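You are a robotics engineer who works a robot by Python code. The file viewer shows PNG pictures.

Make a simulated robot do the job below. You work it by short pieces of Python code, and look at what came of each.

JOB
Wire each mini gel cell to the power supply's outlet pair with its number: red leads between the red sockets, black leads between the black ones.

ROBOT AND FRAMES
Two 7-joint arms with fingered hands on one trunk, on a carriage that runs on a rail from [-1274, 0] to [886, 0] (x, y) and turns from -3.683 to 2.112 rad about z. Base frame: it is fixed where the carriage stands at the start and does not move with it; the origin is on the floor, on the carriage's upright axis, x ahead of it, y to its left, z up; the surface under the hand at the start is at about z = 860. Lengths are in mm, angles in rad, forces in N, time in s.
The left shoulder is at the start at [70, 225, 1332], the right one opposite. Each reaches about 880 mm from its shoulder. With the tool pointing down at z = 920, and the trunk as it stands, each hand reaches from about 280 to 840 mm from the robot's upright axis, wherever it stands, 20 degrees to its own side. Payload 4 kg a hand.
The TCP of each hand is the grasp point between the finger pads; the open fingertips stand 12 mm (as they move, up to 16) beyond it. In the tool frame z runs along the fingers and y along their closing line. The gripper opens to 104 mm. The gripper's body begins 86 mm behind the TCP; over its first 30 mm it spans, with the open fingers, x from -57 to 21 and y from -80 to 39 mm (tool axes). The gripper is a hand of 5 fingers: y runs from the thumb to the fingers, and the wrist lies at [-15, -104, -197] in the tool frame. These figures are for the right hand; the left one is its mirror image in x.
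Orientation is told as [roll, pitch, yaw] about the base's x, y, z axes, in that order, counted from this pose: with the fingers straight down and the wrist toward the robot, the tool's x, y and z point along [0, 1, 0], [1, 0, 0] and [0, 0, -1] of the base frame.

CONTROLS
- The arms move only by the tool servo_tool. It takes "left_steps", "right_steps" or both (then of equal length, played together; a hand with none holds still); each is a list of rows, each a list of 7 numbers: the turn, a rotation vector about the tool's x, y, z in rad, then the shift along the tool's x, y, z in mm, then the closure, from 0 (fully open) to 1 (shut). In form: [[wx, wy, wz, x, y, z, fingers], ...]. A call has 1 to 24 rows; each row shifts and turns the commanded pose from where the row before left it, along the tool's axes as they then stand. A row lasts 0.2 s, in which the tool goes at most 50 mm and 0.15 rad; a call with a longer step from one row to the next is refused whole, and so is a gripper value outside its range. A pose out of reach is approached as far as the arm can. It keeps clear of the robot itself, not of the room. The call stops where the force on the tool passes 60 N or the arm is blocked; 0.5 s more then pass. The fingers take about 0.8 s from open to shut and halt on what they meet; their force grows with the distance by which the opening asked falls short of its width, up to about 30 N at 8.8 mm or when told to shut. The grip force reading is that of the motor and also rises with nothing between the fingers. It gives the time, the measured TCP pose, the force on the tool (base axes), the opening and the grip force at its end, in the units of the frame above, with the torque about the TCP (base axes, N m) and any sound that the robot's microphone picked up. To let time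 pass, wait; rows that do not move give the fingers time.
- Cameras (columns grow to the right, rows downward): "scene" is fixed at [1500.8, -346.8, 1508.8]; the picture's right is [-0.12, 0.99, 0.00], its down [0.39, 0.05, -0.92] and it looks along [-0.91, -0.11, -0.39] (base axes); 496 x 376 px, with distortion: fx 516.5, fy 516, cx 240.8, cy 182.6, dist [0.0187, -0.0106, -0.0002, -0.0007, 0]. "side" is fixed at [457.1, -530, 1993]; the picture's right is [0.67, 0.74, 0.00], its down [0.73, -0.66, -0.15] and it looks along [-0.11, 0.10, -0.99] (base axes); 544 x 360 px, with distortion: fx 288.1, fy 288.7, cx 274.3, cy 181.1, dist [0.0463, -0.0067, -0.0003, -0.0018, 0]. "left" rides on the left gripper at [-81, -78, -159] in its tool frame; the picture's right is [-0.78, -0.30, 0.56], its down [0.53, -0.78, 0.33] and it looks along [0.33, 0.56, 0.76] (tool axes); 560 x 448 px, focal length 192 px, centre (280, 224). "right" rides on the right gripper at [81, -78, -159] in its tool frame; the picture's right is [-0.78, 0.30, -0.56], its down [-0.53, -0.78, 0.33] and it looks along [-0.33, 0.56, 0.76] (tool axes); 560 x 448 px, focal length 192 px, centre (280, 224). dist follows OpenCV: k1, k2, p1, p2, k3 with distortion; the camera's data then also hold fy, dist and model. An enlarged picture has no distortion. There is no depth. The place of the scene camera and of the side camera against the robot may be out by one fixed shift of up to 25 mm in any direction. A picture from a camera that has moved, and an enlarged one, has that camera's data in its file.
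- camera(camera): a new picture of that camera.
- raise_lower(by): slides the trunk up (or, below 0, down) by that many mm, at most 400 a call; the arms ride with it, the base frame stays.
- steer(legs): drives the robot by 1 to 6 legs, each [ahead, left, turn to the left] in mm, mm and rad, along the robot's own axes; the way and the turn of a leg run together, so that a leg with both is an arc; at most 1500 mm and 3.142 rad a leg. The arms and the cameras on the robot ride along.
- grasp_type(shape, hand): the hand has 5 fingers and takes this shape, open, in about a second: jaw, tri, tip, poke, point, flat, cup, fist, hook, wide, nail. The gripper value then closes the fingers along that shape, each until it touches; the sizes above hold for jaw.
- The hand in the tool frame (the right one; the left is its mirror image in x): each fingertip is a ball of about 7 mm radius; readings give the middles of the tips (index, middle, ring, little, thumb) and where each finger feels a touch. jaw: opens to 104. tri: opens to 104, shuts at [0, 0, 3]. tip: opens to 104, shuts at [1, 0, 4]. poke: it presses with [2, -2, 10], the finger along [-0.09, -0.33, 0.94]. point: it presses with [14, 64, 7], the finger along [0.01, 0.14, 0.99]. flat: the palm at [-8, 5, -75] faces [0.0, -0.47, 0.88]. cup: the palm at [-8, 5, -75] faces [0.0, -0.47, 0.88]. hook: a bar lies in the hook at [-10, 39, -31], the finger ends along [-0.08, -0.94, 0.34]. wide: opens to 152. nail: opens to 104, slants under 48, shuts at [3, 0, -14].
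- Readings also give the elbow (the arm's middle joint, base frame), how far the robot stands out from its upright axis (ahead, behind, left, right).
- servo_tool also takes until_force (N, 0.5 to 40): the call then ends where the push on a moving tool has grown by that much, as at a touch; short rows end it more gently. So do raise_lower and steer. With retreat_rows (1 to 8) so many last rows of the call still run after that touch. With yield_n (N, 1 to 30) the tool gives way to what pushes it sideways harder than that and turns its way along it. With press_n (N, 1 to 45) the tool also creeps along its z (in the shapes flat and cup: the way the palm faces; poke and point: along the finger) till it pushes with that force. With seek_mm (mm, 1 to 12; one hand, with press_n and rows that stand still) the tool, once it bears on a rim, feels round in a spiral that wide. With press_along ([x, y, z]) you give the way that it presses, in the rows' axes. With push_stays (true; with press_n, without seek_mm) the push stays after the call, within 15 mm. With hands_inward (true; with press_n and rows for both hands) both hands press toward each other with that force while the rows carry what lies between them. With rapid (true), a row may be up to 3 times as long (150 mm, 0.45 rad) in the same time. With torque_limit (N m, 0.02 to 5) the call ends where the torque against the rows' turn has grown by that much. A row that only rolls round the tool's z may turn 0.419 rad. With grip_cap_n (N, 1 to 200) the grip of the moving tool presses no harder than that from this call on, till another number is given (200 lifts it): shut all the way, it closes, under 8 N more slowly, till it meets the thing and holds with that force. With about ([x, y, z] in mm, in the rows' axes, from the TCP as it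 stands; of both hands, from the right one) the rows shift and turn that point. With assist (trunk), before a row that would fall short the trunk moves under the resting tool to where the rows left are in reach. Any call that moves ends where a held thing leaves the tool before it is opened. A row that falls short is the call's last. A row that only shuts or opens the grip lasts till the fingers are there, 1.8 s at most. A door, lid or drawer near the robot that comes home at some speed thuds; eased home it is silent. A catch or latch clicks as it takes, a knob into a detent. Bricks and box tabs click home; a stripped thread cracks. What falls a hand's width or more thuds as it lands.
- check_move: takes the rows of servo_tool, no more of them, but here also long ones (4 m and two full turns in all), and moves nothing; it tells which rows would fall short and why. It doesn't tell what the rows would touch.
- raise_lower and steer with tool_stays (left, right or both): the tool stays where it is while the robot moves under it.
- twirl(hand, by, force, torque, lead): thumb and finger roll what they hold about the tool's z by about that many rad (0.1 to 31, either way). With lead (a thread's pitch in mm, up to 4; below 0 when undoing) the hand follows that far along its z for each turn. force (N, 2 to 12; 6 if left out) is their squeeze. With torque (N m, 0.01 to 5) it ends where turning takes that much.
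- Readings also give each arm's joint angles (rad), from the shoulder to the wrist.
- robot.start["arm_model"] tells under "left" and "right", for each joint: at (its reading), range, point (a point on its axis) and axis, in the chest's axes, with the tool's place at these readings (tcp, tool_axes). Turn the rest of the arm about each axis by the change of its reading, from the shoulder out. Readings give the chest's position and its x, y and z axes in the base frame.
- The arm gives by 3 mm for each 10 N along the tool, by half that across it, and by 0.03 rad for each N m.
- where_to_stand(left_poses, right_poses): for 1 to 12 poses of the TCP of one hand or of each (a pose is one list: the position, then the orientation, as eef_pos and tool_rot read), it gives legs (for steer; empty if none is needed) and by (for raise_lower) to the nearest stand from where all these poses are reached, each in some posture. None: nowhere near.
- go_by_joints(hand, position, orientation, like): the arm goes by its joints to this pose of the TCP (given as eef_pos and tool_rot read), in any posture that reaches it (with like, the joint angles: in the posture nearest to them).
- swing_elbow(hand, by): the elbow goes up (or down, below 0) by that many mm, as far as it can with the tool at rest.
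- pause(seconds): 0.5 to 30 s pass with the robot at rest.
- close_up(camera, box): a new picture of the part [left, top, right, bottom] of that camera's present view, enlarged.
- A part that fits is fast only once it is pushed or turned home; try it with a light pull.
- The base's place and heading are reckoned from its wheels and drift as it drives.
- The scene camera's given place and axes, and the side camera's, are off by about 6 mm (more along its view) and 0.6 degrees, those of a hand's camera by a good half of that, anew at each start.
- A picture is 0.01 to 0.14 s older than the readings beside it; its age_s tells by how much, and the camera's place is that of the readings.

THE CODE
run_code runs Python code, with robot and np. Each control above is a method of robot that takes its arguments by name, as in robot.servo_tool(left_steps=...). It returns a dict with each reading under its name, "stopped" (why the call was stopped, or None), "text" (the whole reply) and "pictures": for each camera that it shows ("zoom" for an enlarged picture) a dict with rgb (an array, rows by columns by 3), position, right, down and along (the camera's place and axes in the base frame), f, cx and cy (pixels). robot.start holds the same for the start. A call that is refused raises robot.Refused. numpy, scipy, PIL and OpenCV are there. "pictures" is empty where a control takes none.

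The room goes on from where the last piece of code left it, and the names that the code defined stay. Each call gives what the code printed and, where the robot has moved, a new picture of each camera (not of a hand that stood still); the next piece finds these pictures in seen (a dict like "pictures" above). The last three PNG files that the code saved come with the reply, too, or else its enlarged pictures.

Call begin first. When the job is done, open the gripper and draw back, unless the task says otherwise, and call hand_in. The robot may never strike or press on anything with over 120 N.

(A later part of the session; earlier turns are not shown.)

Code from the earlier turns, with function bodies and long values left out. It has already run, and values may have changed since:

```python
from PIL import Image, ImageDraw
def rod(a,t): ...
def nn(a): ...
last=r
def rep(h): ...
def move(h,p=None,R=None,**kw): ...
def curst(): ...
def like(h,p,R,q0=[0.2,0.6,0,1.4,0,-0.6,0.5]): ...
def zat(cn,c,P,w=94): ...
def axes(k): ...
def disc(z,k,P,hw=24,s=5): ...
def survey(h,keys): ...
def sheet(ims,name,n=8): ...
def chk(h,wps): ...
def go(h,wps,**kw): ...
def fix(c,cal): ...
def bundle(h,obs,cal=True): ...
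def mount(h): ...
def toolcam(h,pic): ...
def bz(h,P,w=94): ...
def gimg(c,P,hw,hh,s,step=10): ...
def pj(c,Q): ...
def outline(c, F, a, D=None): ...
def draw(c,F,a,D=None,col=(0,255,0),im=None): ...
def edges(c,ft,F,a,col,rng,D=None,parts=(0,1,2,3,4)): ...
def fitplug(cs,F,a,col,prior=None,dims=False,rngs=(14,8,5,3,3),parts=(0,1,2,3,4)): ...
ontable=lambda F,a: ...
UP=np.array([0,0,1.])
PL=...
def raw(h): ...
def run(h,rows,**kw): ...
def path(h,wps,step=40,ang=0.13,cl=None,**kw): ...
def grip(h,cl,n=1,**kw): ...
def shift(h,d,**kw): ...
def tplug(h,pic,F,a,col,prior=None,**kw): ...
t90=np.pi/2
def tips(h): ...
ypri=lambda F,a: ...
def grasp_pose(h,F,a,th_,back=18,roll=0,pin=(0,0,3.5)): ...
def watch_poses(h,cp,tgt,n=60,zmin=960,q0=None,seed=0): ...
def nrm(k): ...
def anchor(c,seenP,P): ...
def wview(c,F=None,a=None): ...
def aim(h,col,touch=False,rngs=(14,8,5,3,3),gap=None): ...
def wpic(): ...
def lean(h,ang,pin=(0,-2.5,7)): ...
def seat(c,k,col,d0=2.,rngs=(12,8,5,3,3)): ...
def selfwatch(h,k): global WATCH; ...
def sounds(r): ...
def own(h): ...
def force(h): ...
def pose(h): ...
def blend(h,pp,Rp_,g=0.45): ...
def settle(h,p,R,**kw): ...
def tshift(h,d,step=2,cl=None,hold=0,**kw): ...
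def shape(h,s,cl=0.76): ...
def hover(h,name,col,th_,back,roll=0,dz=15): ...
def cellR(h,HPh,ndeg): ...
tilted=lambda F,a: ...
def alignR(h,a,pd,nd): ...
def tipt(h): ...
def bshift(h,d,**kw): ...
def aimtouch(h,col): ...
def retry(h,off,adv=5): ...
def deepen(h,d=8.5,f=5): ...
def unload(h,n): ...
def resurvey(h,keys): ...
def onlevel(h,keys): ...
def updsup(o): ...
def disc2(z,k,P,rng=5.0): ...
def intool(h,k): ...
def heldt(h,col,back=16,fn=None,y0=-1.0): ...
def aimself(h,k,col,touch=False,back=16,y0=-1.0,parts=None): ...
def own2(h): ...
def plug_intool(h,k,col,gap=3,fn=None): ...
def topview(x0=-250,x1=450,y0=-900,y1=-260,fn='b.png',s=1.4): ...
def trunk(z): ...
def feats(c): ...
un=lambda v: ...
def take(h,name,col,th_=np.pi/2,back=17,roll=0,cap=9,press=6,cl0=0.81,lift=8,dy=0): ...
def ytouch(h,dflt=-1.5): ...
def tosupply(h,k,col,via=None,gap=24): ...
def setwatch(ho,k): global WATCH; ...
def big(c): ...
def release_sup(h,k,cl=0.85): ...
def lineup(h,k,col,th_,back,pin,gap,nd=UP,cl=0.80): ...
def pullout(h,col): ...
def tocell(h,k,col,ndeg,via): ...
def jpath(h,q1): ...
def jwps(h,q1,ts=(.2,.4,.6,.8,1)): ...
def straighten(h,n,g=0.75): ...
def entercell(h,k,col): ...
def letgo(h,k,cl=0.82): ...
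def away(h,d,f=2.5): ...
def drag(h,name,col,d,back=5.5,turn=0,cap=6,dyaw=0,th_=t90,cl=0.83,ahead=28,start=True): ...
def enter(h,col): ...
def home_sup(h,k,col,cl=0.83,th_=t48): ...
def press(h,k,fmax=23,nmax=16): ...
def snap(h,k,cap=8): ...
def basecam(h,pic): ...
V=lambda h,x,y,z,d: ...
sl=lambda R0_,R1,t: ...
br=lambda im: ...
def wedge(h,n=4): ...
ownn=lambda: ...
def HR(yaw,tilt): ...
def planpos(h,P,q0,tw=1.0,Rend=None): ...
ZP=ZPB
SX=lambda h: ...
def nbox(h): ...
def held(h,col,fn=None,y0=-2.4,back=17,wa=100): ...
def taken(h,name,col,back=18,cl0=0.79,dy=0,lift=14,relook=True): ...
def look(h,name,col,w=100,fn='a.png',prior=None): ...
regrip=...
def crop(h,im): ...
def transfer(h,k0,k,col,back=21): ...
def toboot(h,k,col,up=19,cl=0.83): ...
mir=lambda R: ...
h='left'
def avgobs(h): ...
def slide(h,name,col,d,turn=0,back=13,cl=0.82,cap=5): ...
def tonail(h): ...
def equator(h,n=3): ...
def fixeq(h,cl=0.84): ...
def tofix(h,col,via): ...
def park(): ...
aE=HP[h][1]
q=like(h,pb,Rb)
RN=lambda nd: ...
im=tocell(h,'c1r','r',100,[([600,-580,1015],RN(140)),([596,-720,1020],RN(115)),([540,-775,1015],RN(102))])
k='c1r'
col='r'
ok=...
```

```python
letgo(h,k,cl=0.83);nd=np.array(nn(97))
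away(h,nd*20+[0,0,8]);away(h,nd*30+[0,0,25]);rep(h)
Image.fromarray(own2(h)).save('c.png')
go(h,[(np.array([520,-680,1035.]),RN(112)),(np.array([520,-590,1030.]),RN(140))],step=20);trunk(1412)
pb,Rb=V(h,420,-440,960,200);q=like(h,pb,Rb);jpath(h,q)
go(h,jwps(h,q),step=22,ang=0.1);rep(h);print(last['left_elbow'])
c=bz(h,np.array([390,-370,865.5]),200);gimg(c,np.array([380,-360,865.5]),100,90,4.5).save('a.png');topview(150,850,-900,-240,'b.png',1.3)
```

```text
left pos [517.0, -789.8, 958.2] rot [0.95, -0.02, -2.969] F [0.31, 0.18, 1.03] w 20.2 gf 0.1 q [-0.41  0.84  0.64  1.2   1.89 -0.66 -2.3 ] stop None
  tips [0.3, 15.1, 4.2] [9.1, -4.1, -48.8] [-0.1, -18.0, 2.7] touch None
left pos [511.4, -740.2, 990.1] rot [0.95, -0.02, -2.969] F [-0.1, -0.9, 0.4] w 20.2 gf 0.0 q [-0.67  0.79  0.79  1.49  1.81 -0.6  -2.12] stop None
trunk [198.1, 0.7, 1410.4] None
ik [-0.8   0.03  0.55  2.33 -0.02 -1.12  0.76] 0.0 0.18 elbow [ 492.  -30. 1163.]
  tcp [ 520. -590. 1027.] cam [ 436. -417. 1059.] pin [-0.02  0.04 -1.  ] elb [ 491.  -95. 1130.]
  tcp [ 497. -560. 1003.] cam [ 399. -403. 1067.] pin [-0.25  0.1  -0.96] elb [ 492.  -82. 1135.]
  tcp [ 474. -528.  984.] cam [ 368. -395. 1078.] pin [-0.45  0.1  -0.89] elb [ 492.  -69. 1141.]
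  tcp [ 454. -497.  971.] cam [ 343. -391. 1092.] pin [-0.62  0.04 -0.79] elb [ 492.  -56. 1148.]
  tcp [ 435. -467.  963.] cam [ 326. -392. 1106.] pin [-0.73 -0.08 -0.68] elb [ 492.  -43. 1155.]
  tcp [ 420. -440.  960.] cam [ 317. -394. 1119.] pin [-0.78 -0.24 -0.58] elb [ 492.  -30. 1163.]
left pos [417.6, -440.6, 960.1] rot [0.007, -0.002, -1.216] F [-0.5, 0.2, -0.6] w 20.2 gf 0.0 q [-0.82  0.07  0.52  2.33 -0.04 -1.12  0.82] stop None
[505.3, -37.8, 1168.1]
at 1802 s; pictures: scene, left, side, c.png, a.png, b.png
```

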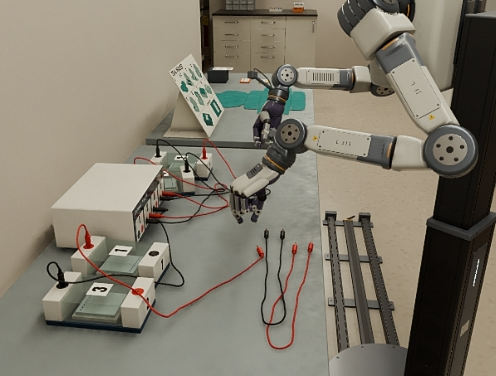

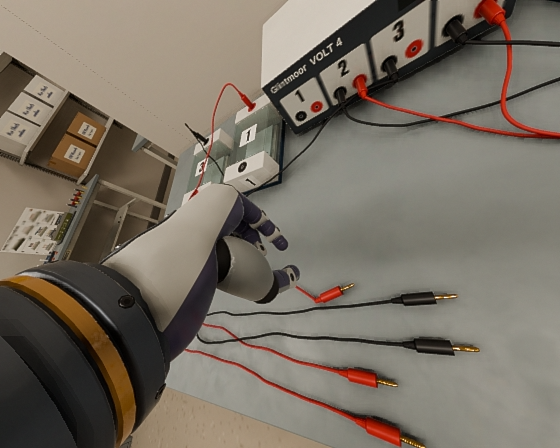

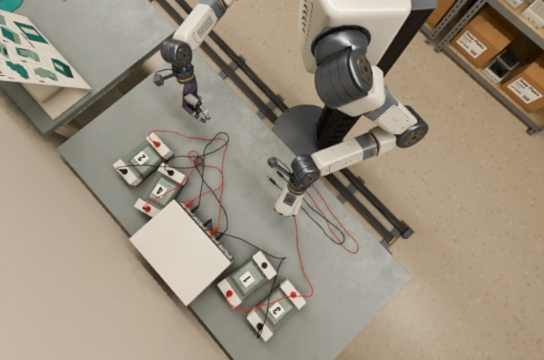

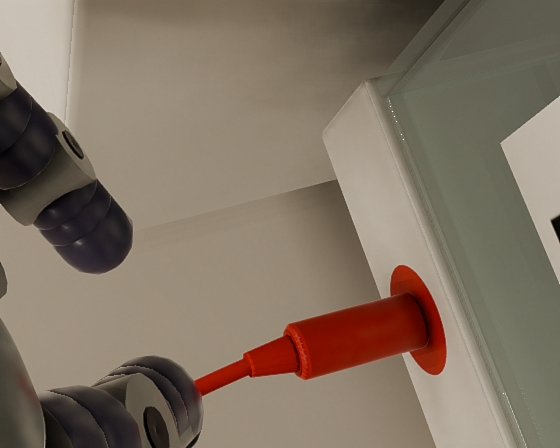

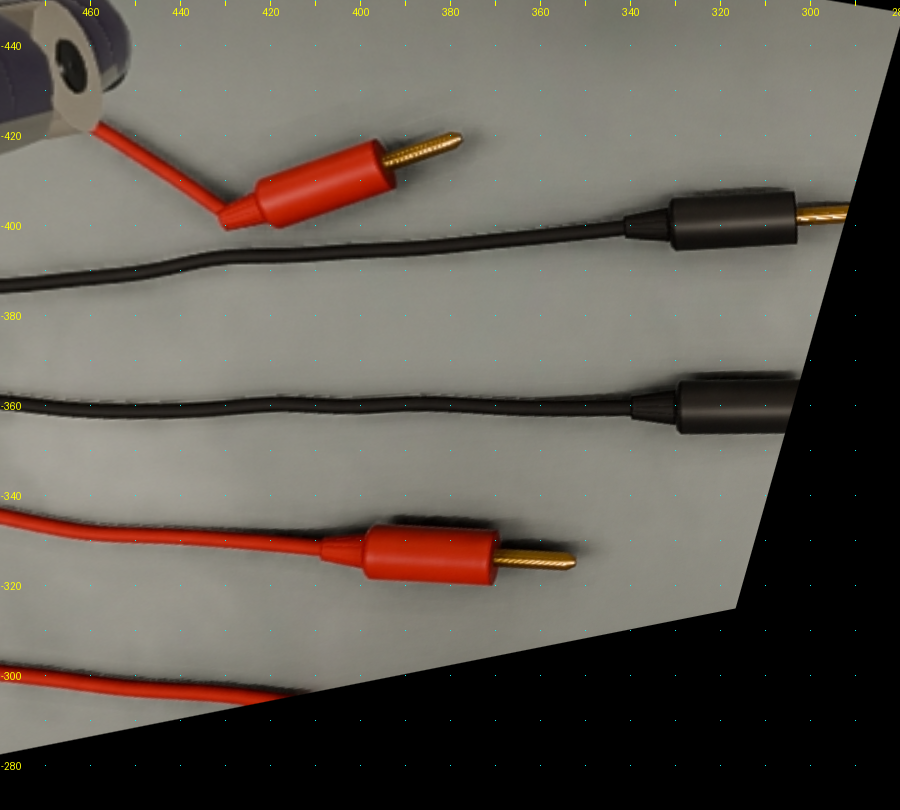

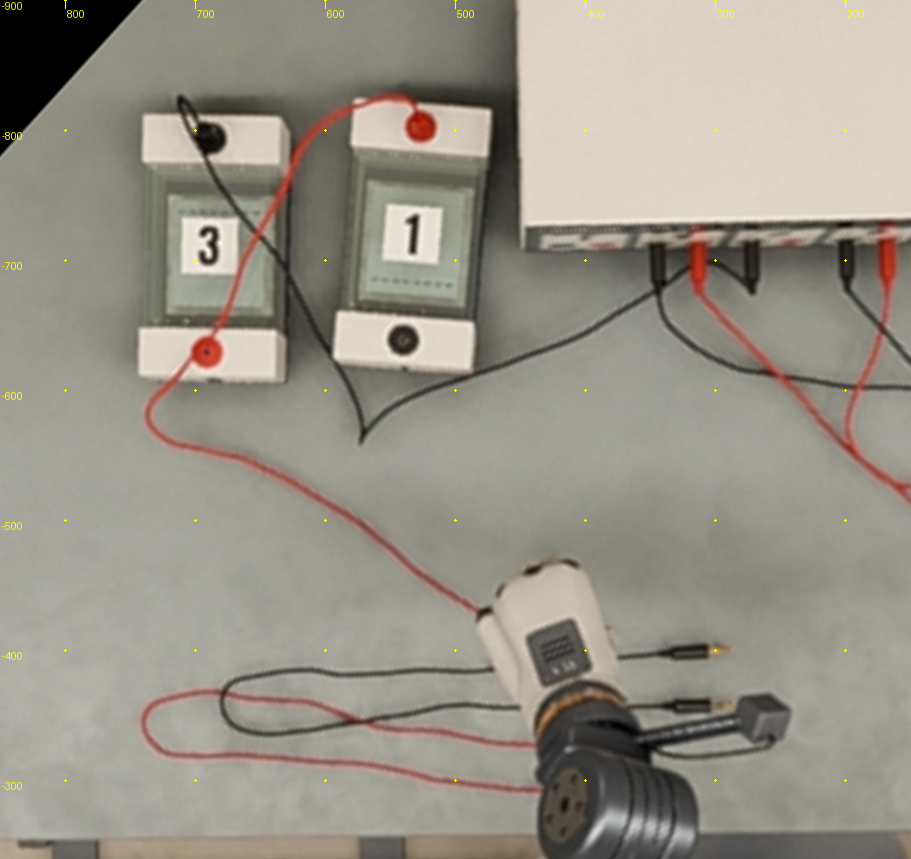

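```python
def slide(h,name,col,d,turn=0,back=13,cl=0.82,cap=5,ahead=0,more=None,relook=True):
    if last[h+'_shape']!='tip':
        p,R=pose(h)
        if p[2]<925: go(h,[(np.r_[p[:2],930],R)],step=15)
        shape(h,'tip',cl)
    pg,Rg=grasp_pose(h,*PL[name],t90,back=back,pin=(0.5,-0.7,3.5))
    go(h,[(pg+[0,0,45],Rg)],step=20,cl=cl);settle(h,pg+[0,0,18],Rg,step=10)
    look(h,name,col);F,a=PL[name];pg,Rg=grasp_pose(h,F,a,t90,back=back,pin=(0.5,-0.7,3.5))
    settle(h,pg+a*ahead+[0,0,13],Rg,step=5)
    if ahead:
        settle(h,pg+a*ahead+[0,0,4.5],Rg,step=2,until_force=3);move(h,pg+[0,0,4],Rg,step=2,until_force=3);rep(h)
    r=move(h,pg+[0,0,-3],Rg,step=1.5,until_force=2.5);rep(h);tips(h);ims=[own(h)]
    if raw(h)[0][2]>ZP+10: Image.fromarray(ims[0]).save('b.png');raise RuntimeError('not on bench')
    grip(h,1.0,5,grip_cap_n=cap);tips(h)
    p,R=pose(h);wps=[(p+np.array(dd_,float)+[0,0,1.2],rod([0,0,1],np.radians(t_))@R) for dd_,t_ in (more or [])+[(d,turn)]]
    r=path(h,wps,step=5,ang=0.06,until_force=5);rep(h);tips(h);ims.append(own(h))
    dd=pose(h)[0]-p;dd[2]=0;Q=pose(h)[1]@R.T;grip(h,cl,3);bshift(h,[0,0,16],step=4)
    a2=Q@a;a2[2]=0;a2=un(a2);PL[name]=(F-back*a+dd+back*a2,a2)
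    sheet([i[100:448,50:510] for i in ims],'b.png',2)
    if relook: look(h,name,col)
PL['B2']=(np.array([394.5,-413.7,ZP]),un(nn(199)));look(h,'B2','r')
slide(h,'B2','r',[-150,-75,0],turn=-8,back=9,cl=0.84,ahead=24,more=[([-15,-30,0],0)])
bshift(h,[0,0,50],step=15);topview(150,850,-900,-240,'c.png',1.3)
```

```text
B2 [ 394.32 -413.6   865.5 ] [-94.39 -33.03   0.05] (82, 0.2017676200322003)
B2 [ 394.39 -414.07  865.5 ] [-94.38 -33.05   0.05] (68, 0.20129144932953152)
left pos [404.2, -410.8, 874.4] rot [-0.004, 0.002, -1.236] F [0.3, -0.7, 0.4] w 16.8 gf 0.0 q [-0.89  0.22  0.24  2.1  -0.29 -0.93  1.23] stop None
STOPPED stopped in row 3 (left hand): the force on the tool changed by as much as was asked; the commanded pose now lies on the row's line, as far along as the tool got
left pos [404.0, -410.7, 874.3] rot [-0.002, 0.002, -1.236] F [-0.2, -0.1, 1.7] w 14.4 gf 0.0 q [-0.89  0.23  0.24  2.1  -0.29 -0.93  1.24] stop stopped in row 3 (left hand): the force on the tool changed by as much as was asked; the commanded pose now lies on the row's line, as far along as the tool got
  tips [0.6, 14.8, 3.9] [9.0, -2.8, -47.3] [-0.9, -15.6, 3.2] touch None
  tips [-2.0, 9.8, 4.4] [8.1, -3.1, -56.3] [0.1, -11.0, 2.3] touch [[-1.6, 6.1, 5.5], None, None, None, [-0.2, -6.5, 5.0]]
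left pos [253.6, -486.2, 874.8] rot [0.005, -0.001, -1.372] F [1.9, 0.0, 4.8] w 2.9 gf 5.1 q [-0.45  0.22  0.02  1.98 -0.36 -1.19  1.08] stop None
  tips [-0.5, 9.1, 4.9] [7.9, -2.9, -56.9] [0.0, -9.6, 3.0] touch [[-1.1, 5.2, 6.7], None, None, None, [0.6, -5.3, 6.5]]
B2 [ 245.98 -486.36  865.5 ] [-98.98 -14.24  -0.02] (66, 0.23985978953465192)
at 1825 s; pictures: scene, left, side, b.png, a.png, c.png
```

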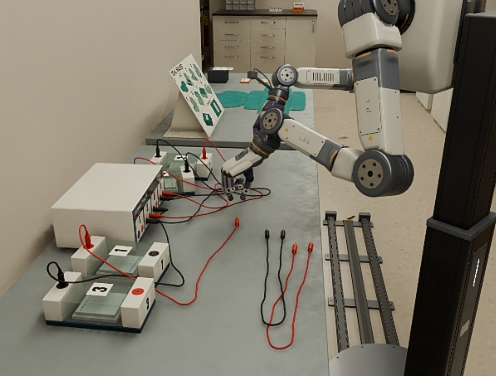

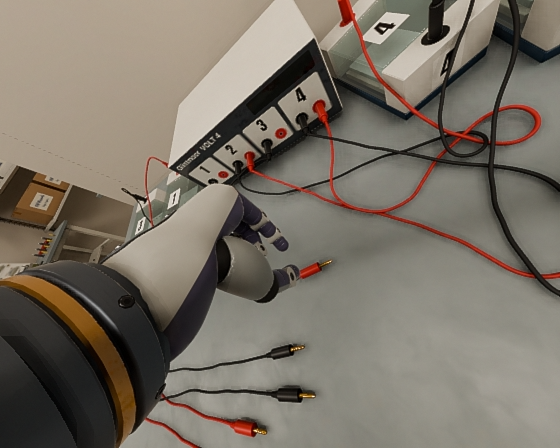

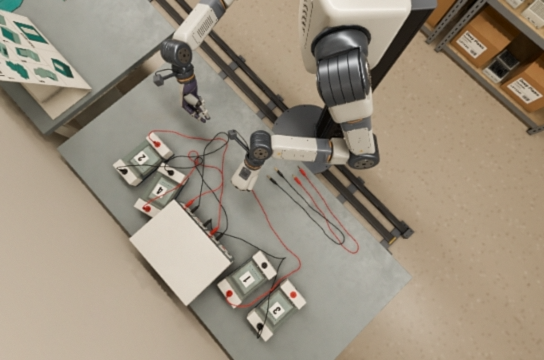

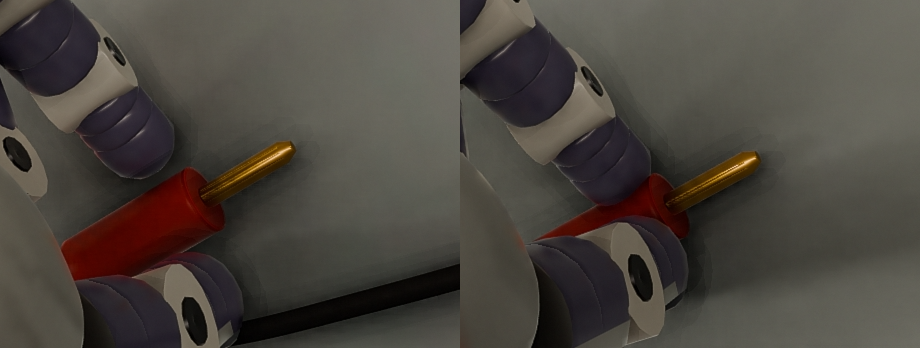

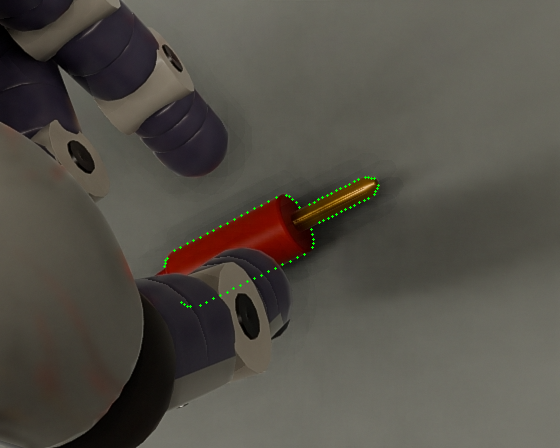

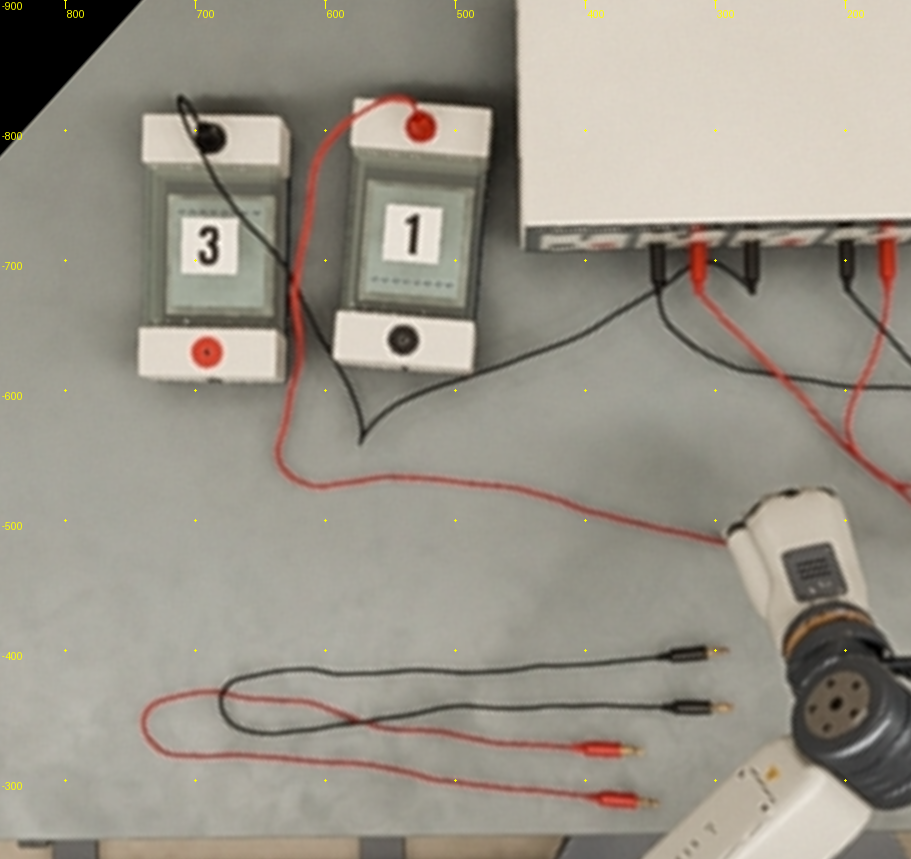

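```python
go(h,[V(h,370,-400,945,185)],step=22,ang=0.1)
for nm,cc in(('C1','k'),('C2','k'),('D1','r'),('D2','r')): look(h,nm,cc,fn=None)
F,a=PL['D2']
for th_,roll in((90,0),(75,0),(105,0),(90,-8),(90,8)):
    pg,Rg=grasp_pose(h,F,a,np.radians(th_),back=13,roll=roll,pin=(0.5,-0.7,3.5))
    print(th_,roll,chk(h,[(pg+[0,-40,40],Rg),(pg+[0,0,20],Rg),(pg,Rg),(pg+[-90,-10,0],Rg),(pg+[-130,-55,0],Rg)])['text'].split('\n')[0][:200])
```

```text
C1 [ 305.1  -400.16  865.49] [-99.48 -10.15  -0.04] (82, 0.6557429294566448)
C2 [ 302.21 -358.04  865.49] [-100.      0.56    0.  ] (82, 0.5720148235844098)
D1 [ 370.61 -325.75  865.5 ] [-99.88   4.98   0.11] (82, 0.42972939531091037)
D2 [ 359.06 -286.5   865.5 ] [-99.58   9.21   0.04] (82, 0.6791886931817064)
90 0 every row is in reach
75 0 every row is in reach
105 0 every row is in reach
90 -8 every row is in reach
90 8 every row is in reach
at 1827 s; pictures: scene, left, side, 2472_zoom.png, 2474_zoom.png, 2476_zoom.png
```

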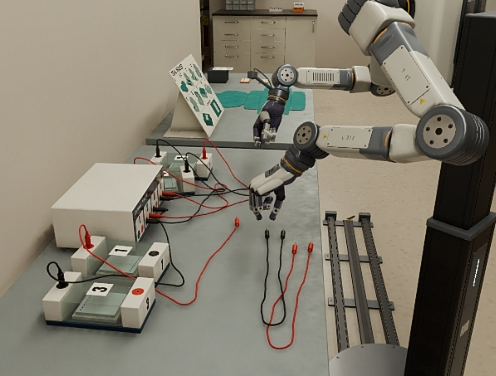

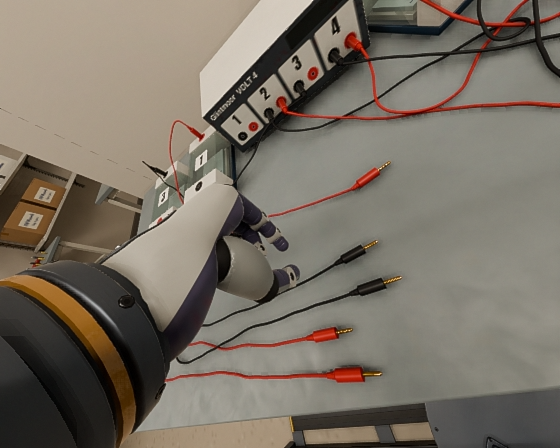

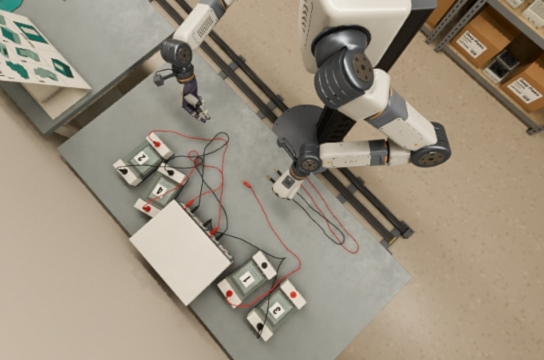

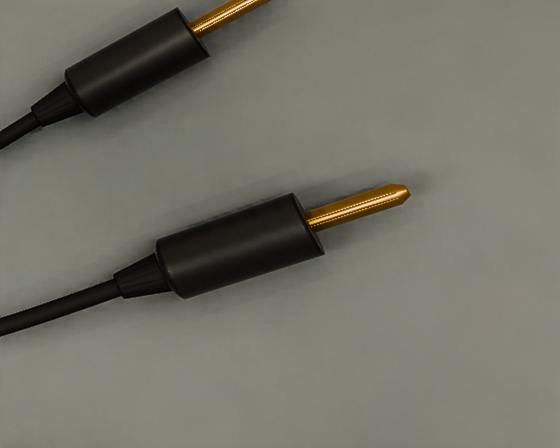

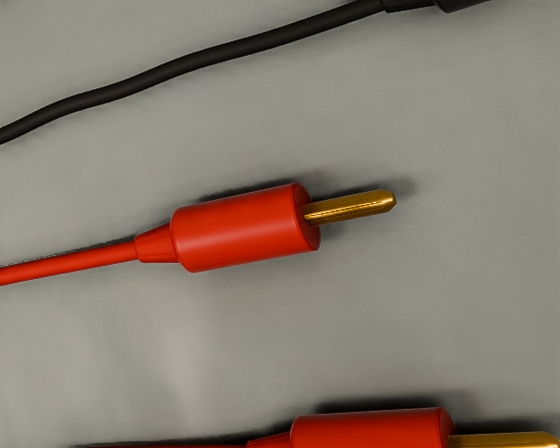

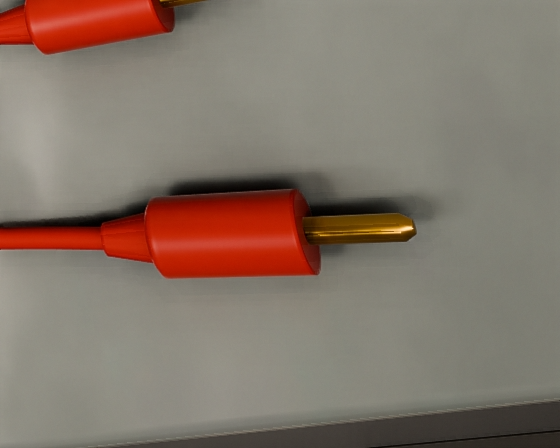

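```python
slide(h,'D2','r',[-135,-52,0],turn=20,back=13,cl=0.83,more=[([-20,-9,0],5),([-90,-22,0],12)])
bshift(h,[0,-40,50],step=15);topview(150,850,-900,-240,'c.png',1.3)
```

```text
D2 [ 359.45 -286.86  865.5 ] [-99.53   9.68   0.06] (70, 0.2978423244595367)
STOPPED stopped in row 9 (left hand): the force on the tool changed by as much as was asked; the commanded pose now lies on the row's line, as far along as the tool got
left pos [372.0, -288.0, 873.8] rot [0.0, 0.002, -1.669] F [0.2, 0.3, 0.0] w 17.4 gf 0.0 q [-0.72  1.07 -0.89  2.15 -0.76 -1.27  2.22] stop stopped in row 9 (left hand): the force on the tool changed by as much as was asked; the commanded pose now lies on the row's line, as far along as the tool got
  tips [0.1, 15.3, 3.2] [8.3, -4.1, -47.4] [0.3, -15.8, 3.3] touch None
  tips [-0.5, 11.0, 3.9] [8.3, -3.3, -56.1] [-0.2, -11.1, 3.1] touch [[-1.3, 5.4, 4.8], None, None, None, [0.4, -4.9, 5.8]]
left pos [235.9, -340.0, 872.2] rot [0.003, 0.002, -1.319] F [-0.5, 0.8, -0.3] w 8.2 gf 5.2 q [-0.39  0.64 -0.77  2.12 -0.47 -1.6   1.92] stop None
  tips [-0.5, 11.0, 3.9] [8.0, -3.0, -57.8] [-0.2, -11.1, 3.1] touch [[-1.5, 6.6, 5.4], None, None, None, [0.5, -4.8, 4.8]]
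D2 [ 224.61 -341.22  865.5 ] [-96.82 -25.03  -0.06] (69, 0.18158402005781243)
at 1848 s; pictures: scene, left, side, b.png, a.png, c.png
```

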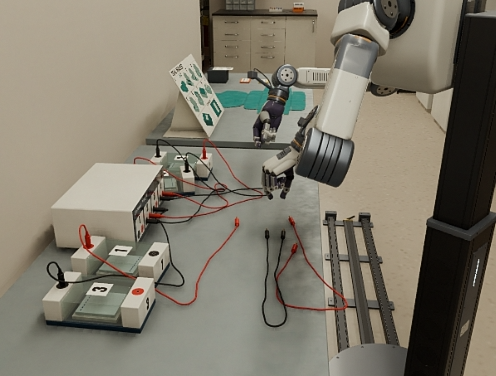

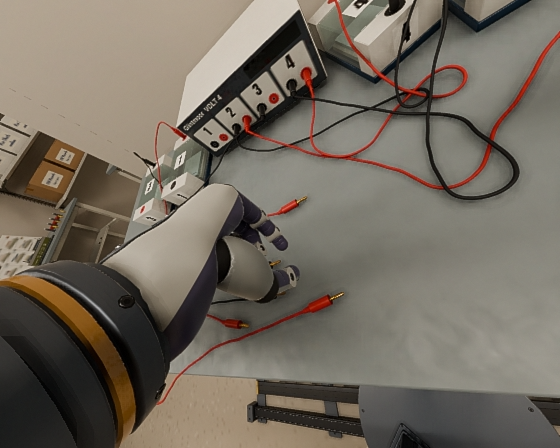

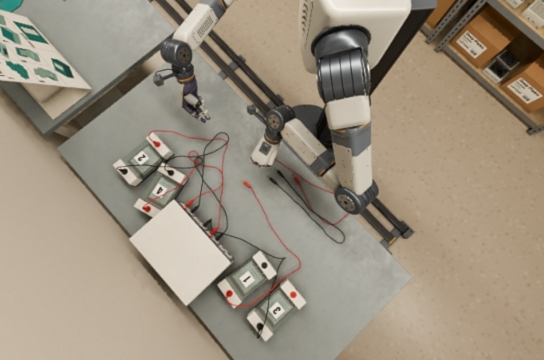

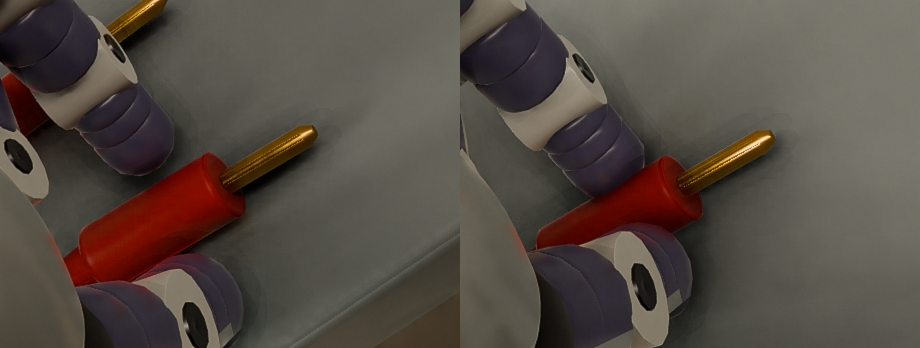

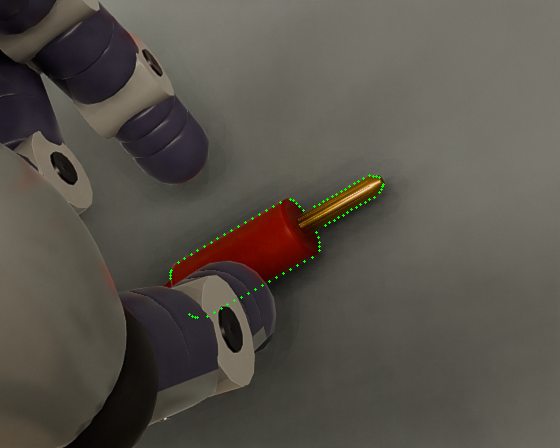

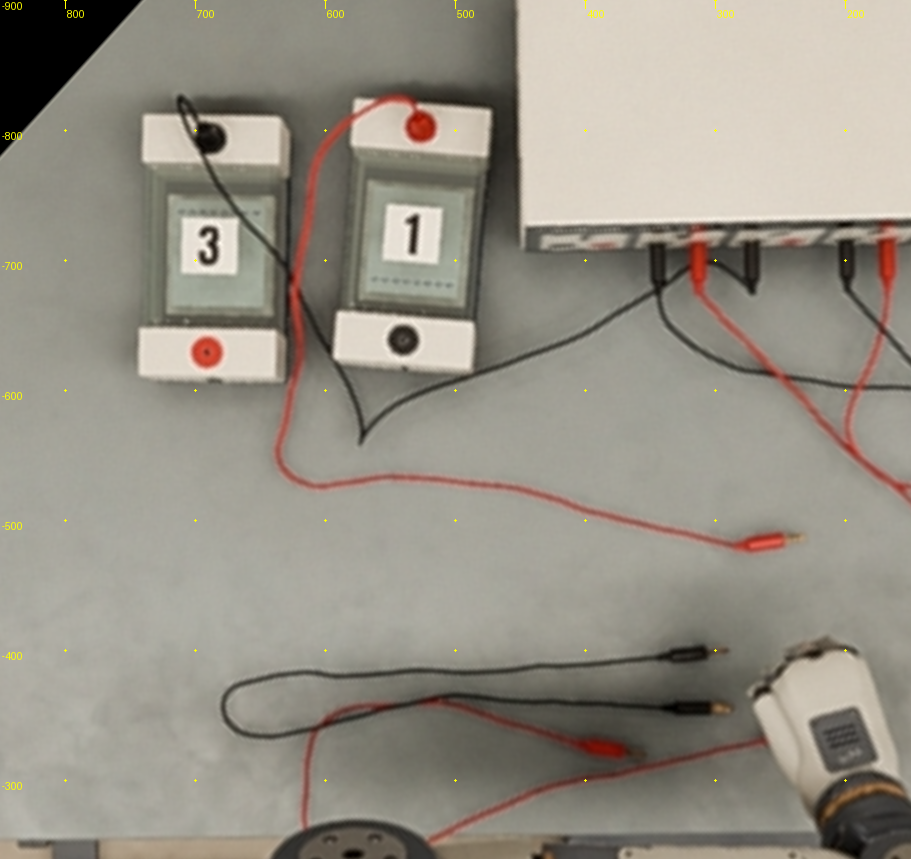

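```python
slide(h,'C1','k',[0,-38,0],turn=5,cl=0.82)
tonail(h);taken(h,'C1','k')
go(h,[V(h,315,-470,905,200),V(h,335,-520,908,220)],step=12,ang=0.08);rep(h);tips(h)
topview(150,850,-900,-200,'c.png',1.3)
```

```text
C1 [ 305.17 -400.57  865.5 ] [-99.47 -10.3    0.01] (70, 0.38142266428756105)
STOPPED stopped in row 9 (left hand): the force on the tool changed by as much as was asked; the commanded pose now lies on the row's line, as far along as the tool got
left pos [319.0, -400.5, 873.1] rot [-0.002, 0.0, -1.469] F [0.0, -0.3, -0.7] w 20.2 gf 0.0 q [-0.55  0.98 -0.62  2.12 -0.36 -1.28  1.99] stop stopped in row 9 (left hand): the force on the tool changed by as much as was asked; the commanded pose now lies on the row's line, as far along as the tool got
  tips [0.1, 16.5, 4.4] [7.6, -4.0, -46.8] [0.4, -17.9, 2.3] touch None
  tips [-1.7, 10.3, 3.6] [7.6, -2.9, -56.5] [-0.8, -11.5, 3.4] touch [[-1.4, 4.7, 4.9], None, None, None, [0.0, -5.7, 5.1]]
left pos [319.9, -438.2, 871.6] rot [-0.002, 0.0, -1.377] F [-0.9, 0.7, -0.5] w 8.8 gf 5.4 q [-0.5   0.98 -0.56  2.08 -0.24 -1.28  1.98] stop None
  tips [-1.7, 10.3, 3.6] [7.7, -3.3, -57.4] [-0.8, -11.5, 3.4] touch [[-1.1, 5.3, 5.2], None, None, None, [0.1, -5.4, 5.2]]
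C1 [ 305.72 -439.57  865.5 ] [-98.21 -18.85   0.  ] (71, 0.3318701584227882)
C1 [ 305.43 -438.95  865.5 ] [-98.24 -18.66   0.06] (74, 0.6099830730873951)
STOPPED stopped in row 12 (left hand): the force on the tool changed by as much as was asked; the commanded pose now lies on the row's line, as far along as the tool got
left pos [326.5, -436.7, 853.8] rot [-0.001, 0.001, -1.386] F [0.0, 0.0, 1.4] w 21.4 gf 0.0 q [-0.5   0.96 -0.57  2.02 -0.28 -1.23  1.99] stop stopped in row 12 (left hand): the force on the tool changed by as much as was asked; the commanded pose now lies on the row's line, as far along as the tool got
  tips [-2.7, 17.7, -14.0] [10.0, -3.3, -46.8] [-2.0, -18.3, -15.2] touch [[-6.7, 13.6, -6.5], None, None, None, None]
left pos [325.6, -435.7, 853.0] rot [-0.001, 0.001, -1.386] F [0.29, -0.77, 2.37] w 7.9 gf 4.9 q [-0.5   0.96 -0.58  2.02 -0.28 -1.23  1.99] stop None
  tips [-3.9, 9.8, -14.4] [8.4, -3.9, -53.5] [-2.1, -12.4, -15.6] touch [[-5.0, 8.0, -9.4], None, None, None, [-3.1, -7.4, -14.9]]
left pos [326.0, -435.7, 866.3] rot [-0.001, 0.003, -1.386] F [0.1, 0.4, 0.2] w 6.2 gf 4.8 q [-0.52  0.99 -0.56  2.06 -0.26 -1.25  1.99] stop None
  tips [-4.4, 8.4, -13.0] [7.7, -2.9, -57.5] [-2.1, -12.4, -15.6] touch [[-3.8, 3.9, -12.4], None, None, None, [-3.6, -7.5, -13.4]]
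held F [-20.56  -1.84 -11.09] a [-99.96  -1.5    2.39] tip [-38.55  -2.11 -10.66] (72, 0.33373096159419624)
left pos [337.0, -521.0, 908.2] rot [0.002, -0.005, -0.868] F [-0.1, 0.4, 0.9] w 6.2 gf 4.7 q [-0.34  0.91 -0.34  2.    0.07 -1.58  2.04] stop None
  tips [-4.4, 8.4, -13.0] [8.4, -2.2, -56.9] [-2.1, -12.4, -15.6] touch [[-3.5, 4.2, -11.4], None, None, None, [-3.2, -6.7, -12.9]]
at 1879 s; pictures: scene, left, side, a.png, b.png, c.png
```

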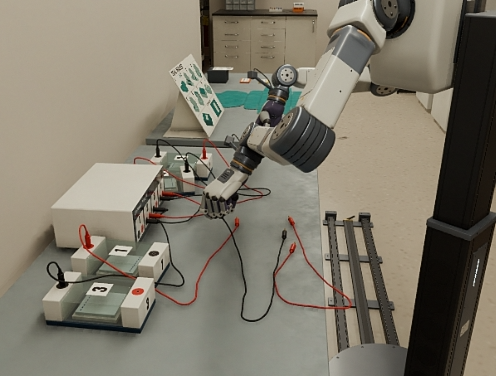

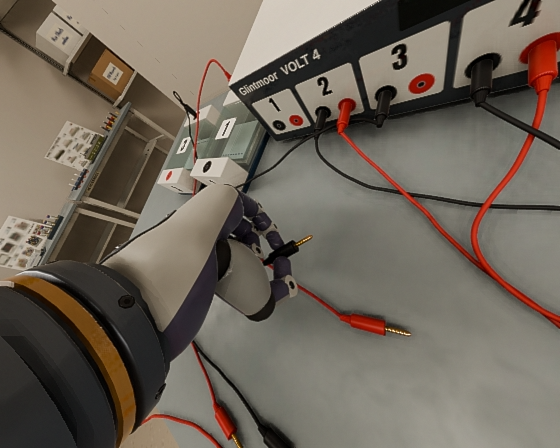

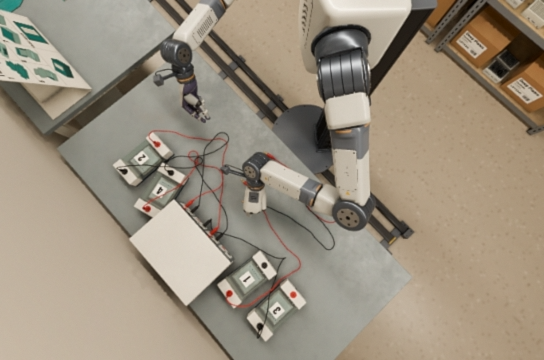

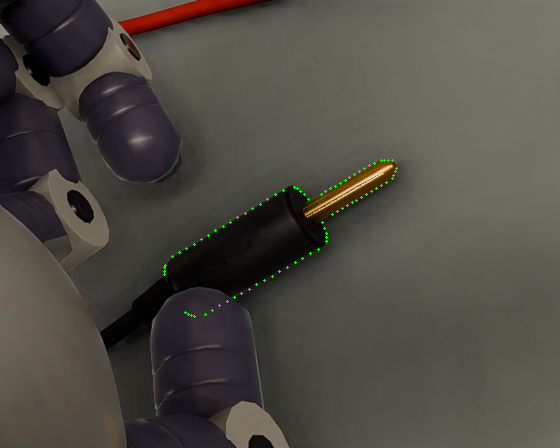

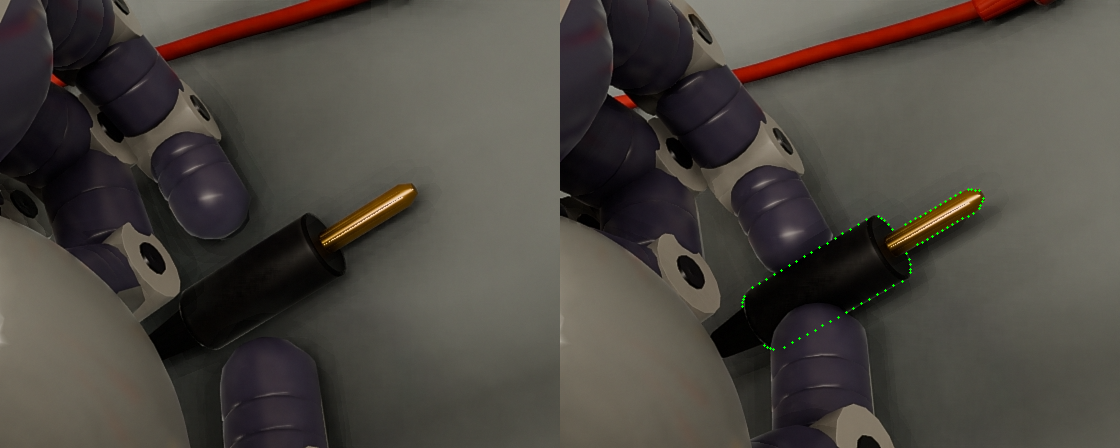

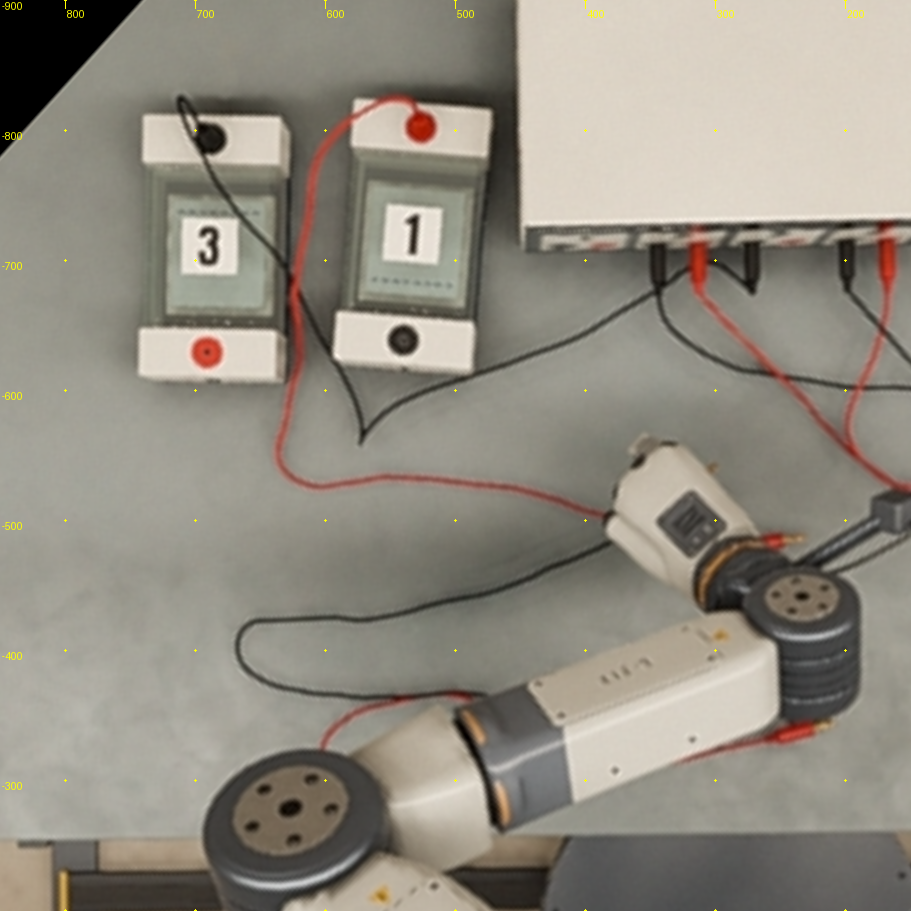

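```python
rep(h);tips(h)
dep,off=tofix(h,'k',[V(h,365,-570,905,240),V(h,398,-595,905,260)]);print(dep,off)
```

```text
left pos [337.0, -521.0, 908.2] rot [0.002, -0.005, -0.868] F [-0.1, 0.4, 0.9] w 6.2 gf 4.7 q [-0.34  0.91 -0.34  2.    0.07 -1.58  2.04] stop None
  tips [-4.4, 8.4, -13.0] [8.4, -2.2, -56.9] [-2.1, -12.4, -15.6] touch [[-3.5, 4.2, -11.4], None, None, None, [-3.2, -6.7, -12.9]]
left pos [417.0, -641.4, 887.4] rot [-0.01, -0.002, 0.011] F [0.1, 0.3, -0.3] w 6.4 gf 5.0 q [ 0.04  0.75 -0.12  1.36  0.24 -1.76  2.22] stop None
  tips [-4.7, 8.9, -14.6] [8.4, -2.2, -56.9] [-2.6, -12.6, -14.7] touch [[-4.2, 3.9, -12.7], None, None, None, [-3.2, -6.7, -13.0]]
held F [-20.2   -1.42  -9.62] a [-99.94  -0.22   3.48] tip [-38.19  -1.46  -8.99] (72, 0.264001666226246)
disc off [ 2.3   0.   -0.03] 10.22 90
tip-socket [ 0.16 26.18  1.57] kin [ 0.9  26.67 -2.13] a [  3.36 -99.91  -2.67] (32, 0.37190988210514586)
tip-socket [ 0.68  5.69 -0.72] kin [ 0.8   5.76 -3.59] a [  1.31 -99.99  -0.24] (24, 0.2745719288972267)
tip-socket [-1.76  5.27  0.36] kin [ 0.31  6.13 -3.22] a [ -0.83 -99.99   1.24] (24, 0.20835606662052708)
left pos [416.0, -673.6, 887.6] rot [-0.012, -0.002, 0.009] F [-0.1, 0.9, -0.4] w 5.8 gf 5.3 q [ 0.16  0.73 -0.16  1.21  0.22 -1.71  2.16] stop stopped in row 15 (left hand): the force on the tool changed by as much as was asked; the commanded pose now lies on the row's line, as far along as the tool got
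tip depth by reading 5.1
5.113001294214087 [-1.76  5.27  0.36]
at 1897 s; pictures: scene, right, left, side, w.png, a.png
```

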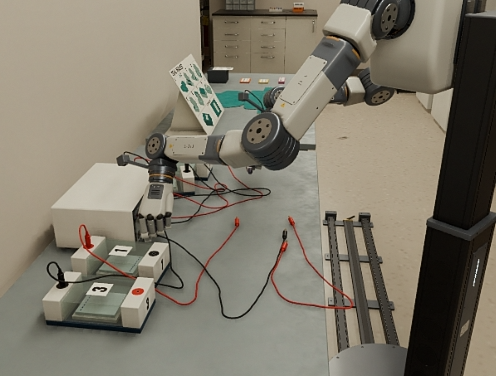

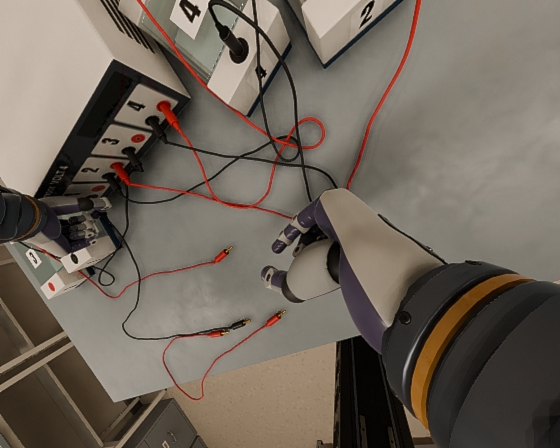

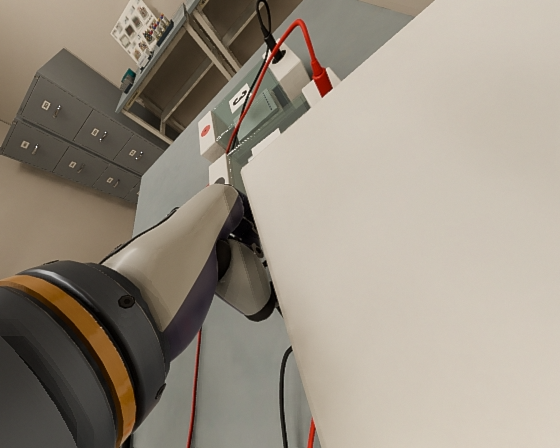

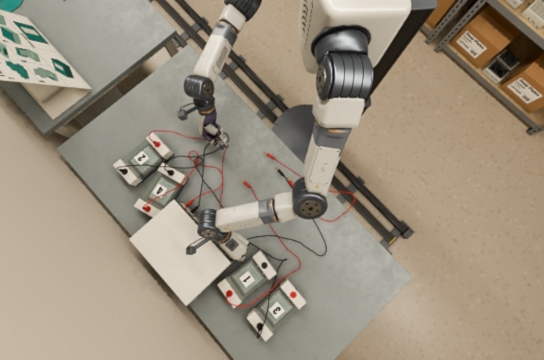

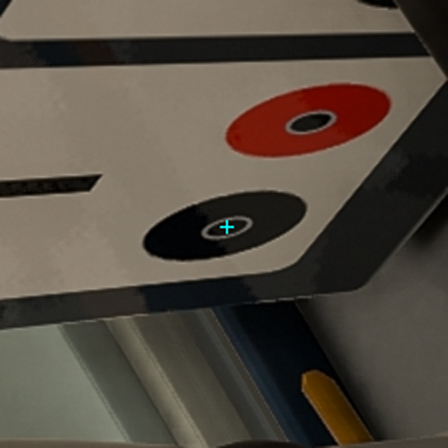

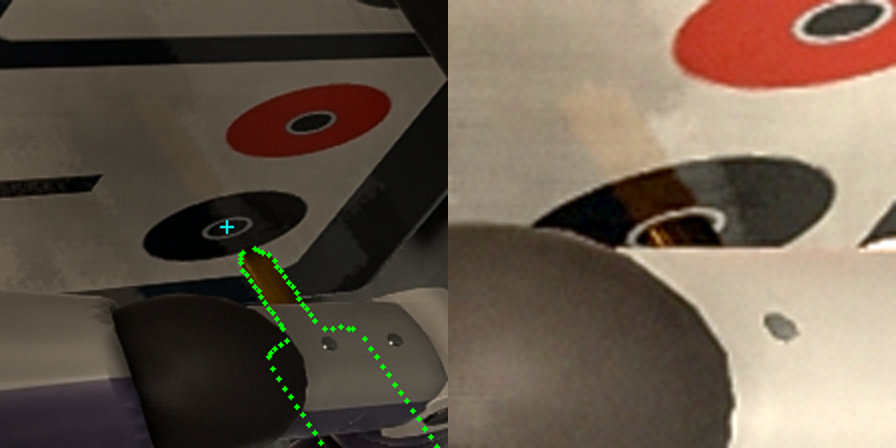

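```python
deepen(h,4,3.5);release_sup(h,'s1k',cl=0.83);park()
regrip(h,'s1k','k',cl=0.82);print(fixeq(h))
Image.fromarray(topview(150,850,-900,-240,'b.png',1.3)) if False else topview(150,850,-900,-240,'b.png',1.3)
```

```text
left pos [415.7, -677.6, 888.2] rot [-0.012, -0.002, 0.009] F [0.53, 3.08, 0.24] w 5.7 gf 5.0 q [ 0.18  0.73 -0.16  1.19  0.22 -1.71  2.15] stop None
  tips [-4.7, 9.5, -13.1] [8.1, -2.9, -56.3] [-2.0, -12.6, -15.1] touch [[-2.9, 2.9, -10.7], None, None, None, [-1.9, -6.5, -12.9]]
left pos [415.4, -676.6, 886.8] rot [-0.011, -0.001, 0.01] F [-0.03, 0.23, 0.33] w 17.5 gf 0.0 q [ 0.18  0.73 -0.16  1.19  0.22 -1.71  2.15] stop None
socket in tool [-12.75  -1.33  33.53] kin [-12.49  -1.08  32.99] r 10.18 84
plug in tool F [-3.36 -1.94 25.78] a(base) [  3.36 -99.94   0.32] (32, 0.3302341528127059) gap 12.2
socket in tool [-22.68   1.76  21.36] kin [-22.09   1.14  21.12] r 10.1 84
plug in tool F [-13.2    1.57  14.47] a(base) [  0.55 -99.86   5.23] (48, 0.8811517157849038) gap 11.7
rest [0.19 2.49 1.56]
socket in tool [-23.08  -1.13  18.7 ] kin [-22.45  -1.76  18.82] r 10.14 84
plug in tool F [-13.56  -1.3   11.81] a(base) [  0.47 -99.84   5.62] (50, 0.7106547607007081) gap 11.7
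rest [-0.13 -0.37 -1.04]
left pos [415.7, -676.5, 900.5] rot [-0.696, 0.0, 0.0] F [0.3, -0.6, -0.3] w 20.2 gf 0.0 q [-0.19  0.59 -0.01  1.53 -0.34 -1.41  2.68] stop None
left pos [415.7, -676.5, 900.3] rot [-0.696, 0.0, 0.0] F [-0.02, 0.07, 0.0] w 10.7 gf 7.3 q [-0.19  0.59 -0.01  1.53 -0.34 -1.41  2.68] stop None
  tips [-1.5, 11.5, 4.3] [9.1, -3.9, -57.3] [0.3, -12.1, 1.8] touch [[-1.2, 6.0, 3.2], None, None, None, [-1.1, -6.1, 1.3]]
plug above tips by 0.8 touch level -1.2
  tips [-1.5, 11.5, 4.3] [8.6, -2.1, -58.8] [0.3, -12.1, 1.8] touch [[-0.5, 6.3, 3.2], None, None, None, [-0.9, -6.3, 1.0]]
0.75715
at 1918 s; pictures: scene, right, left, side, c.png, b.png
```

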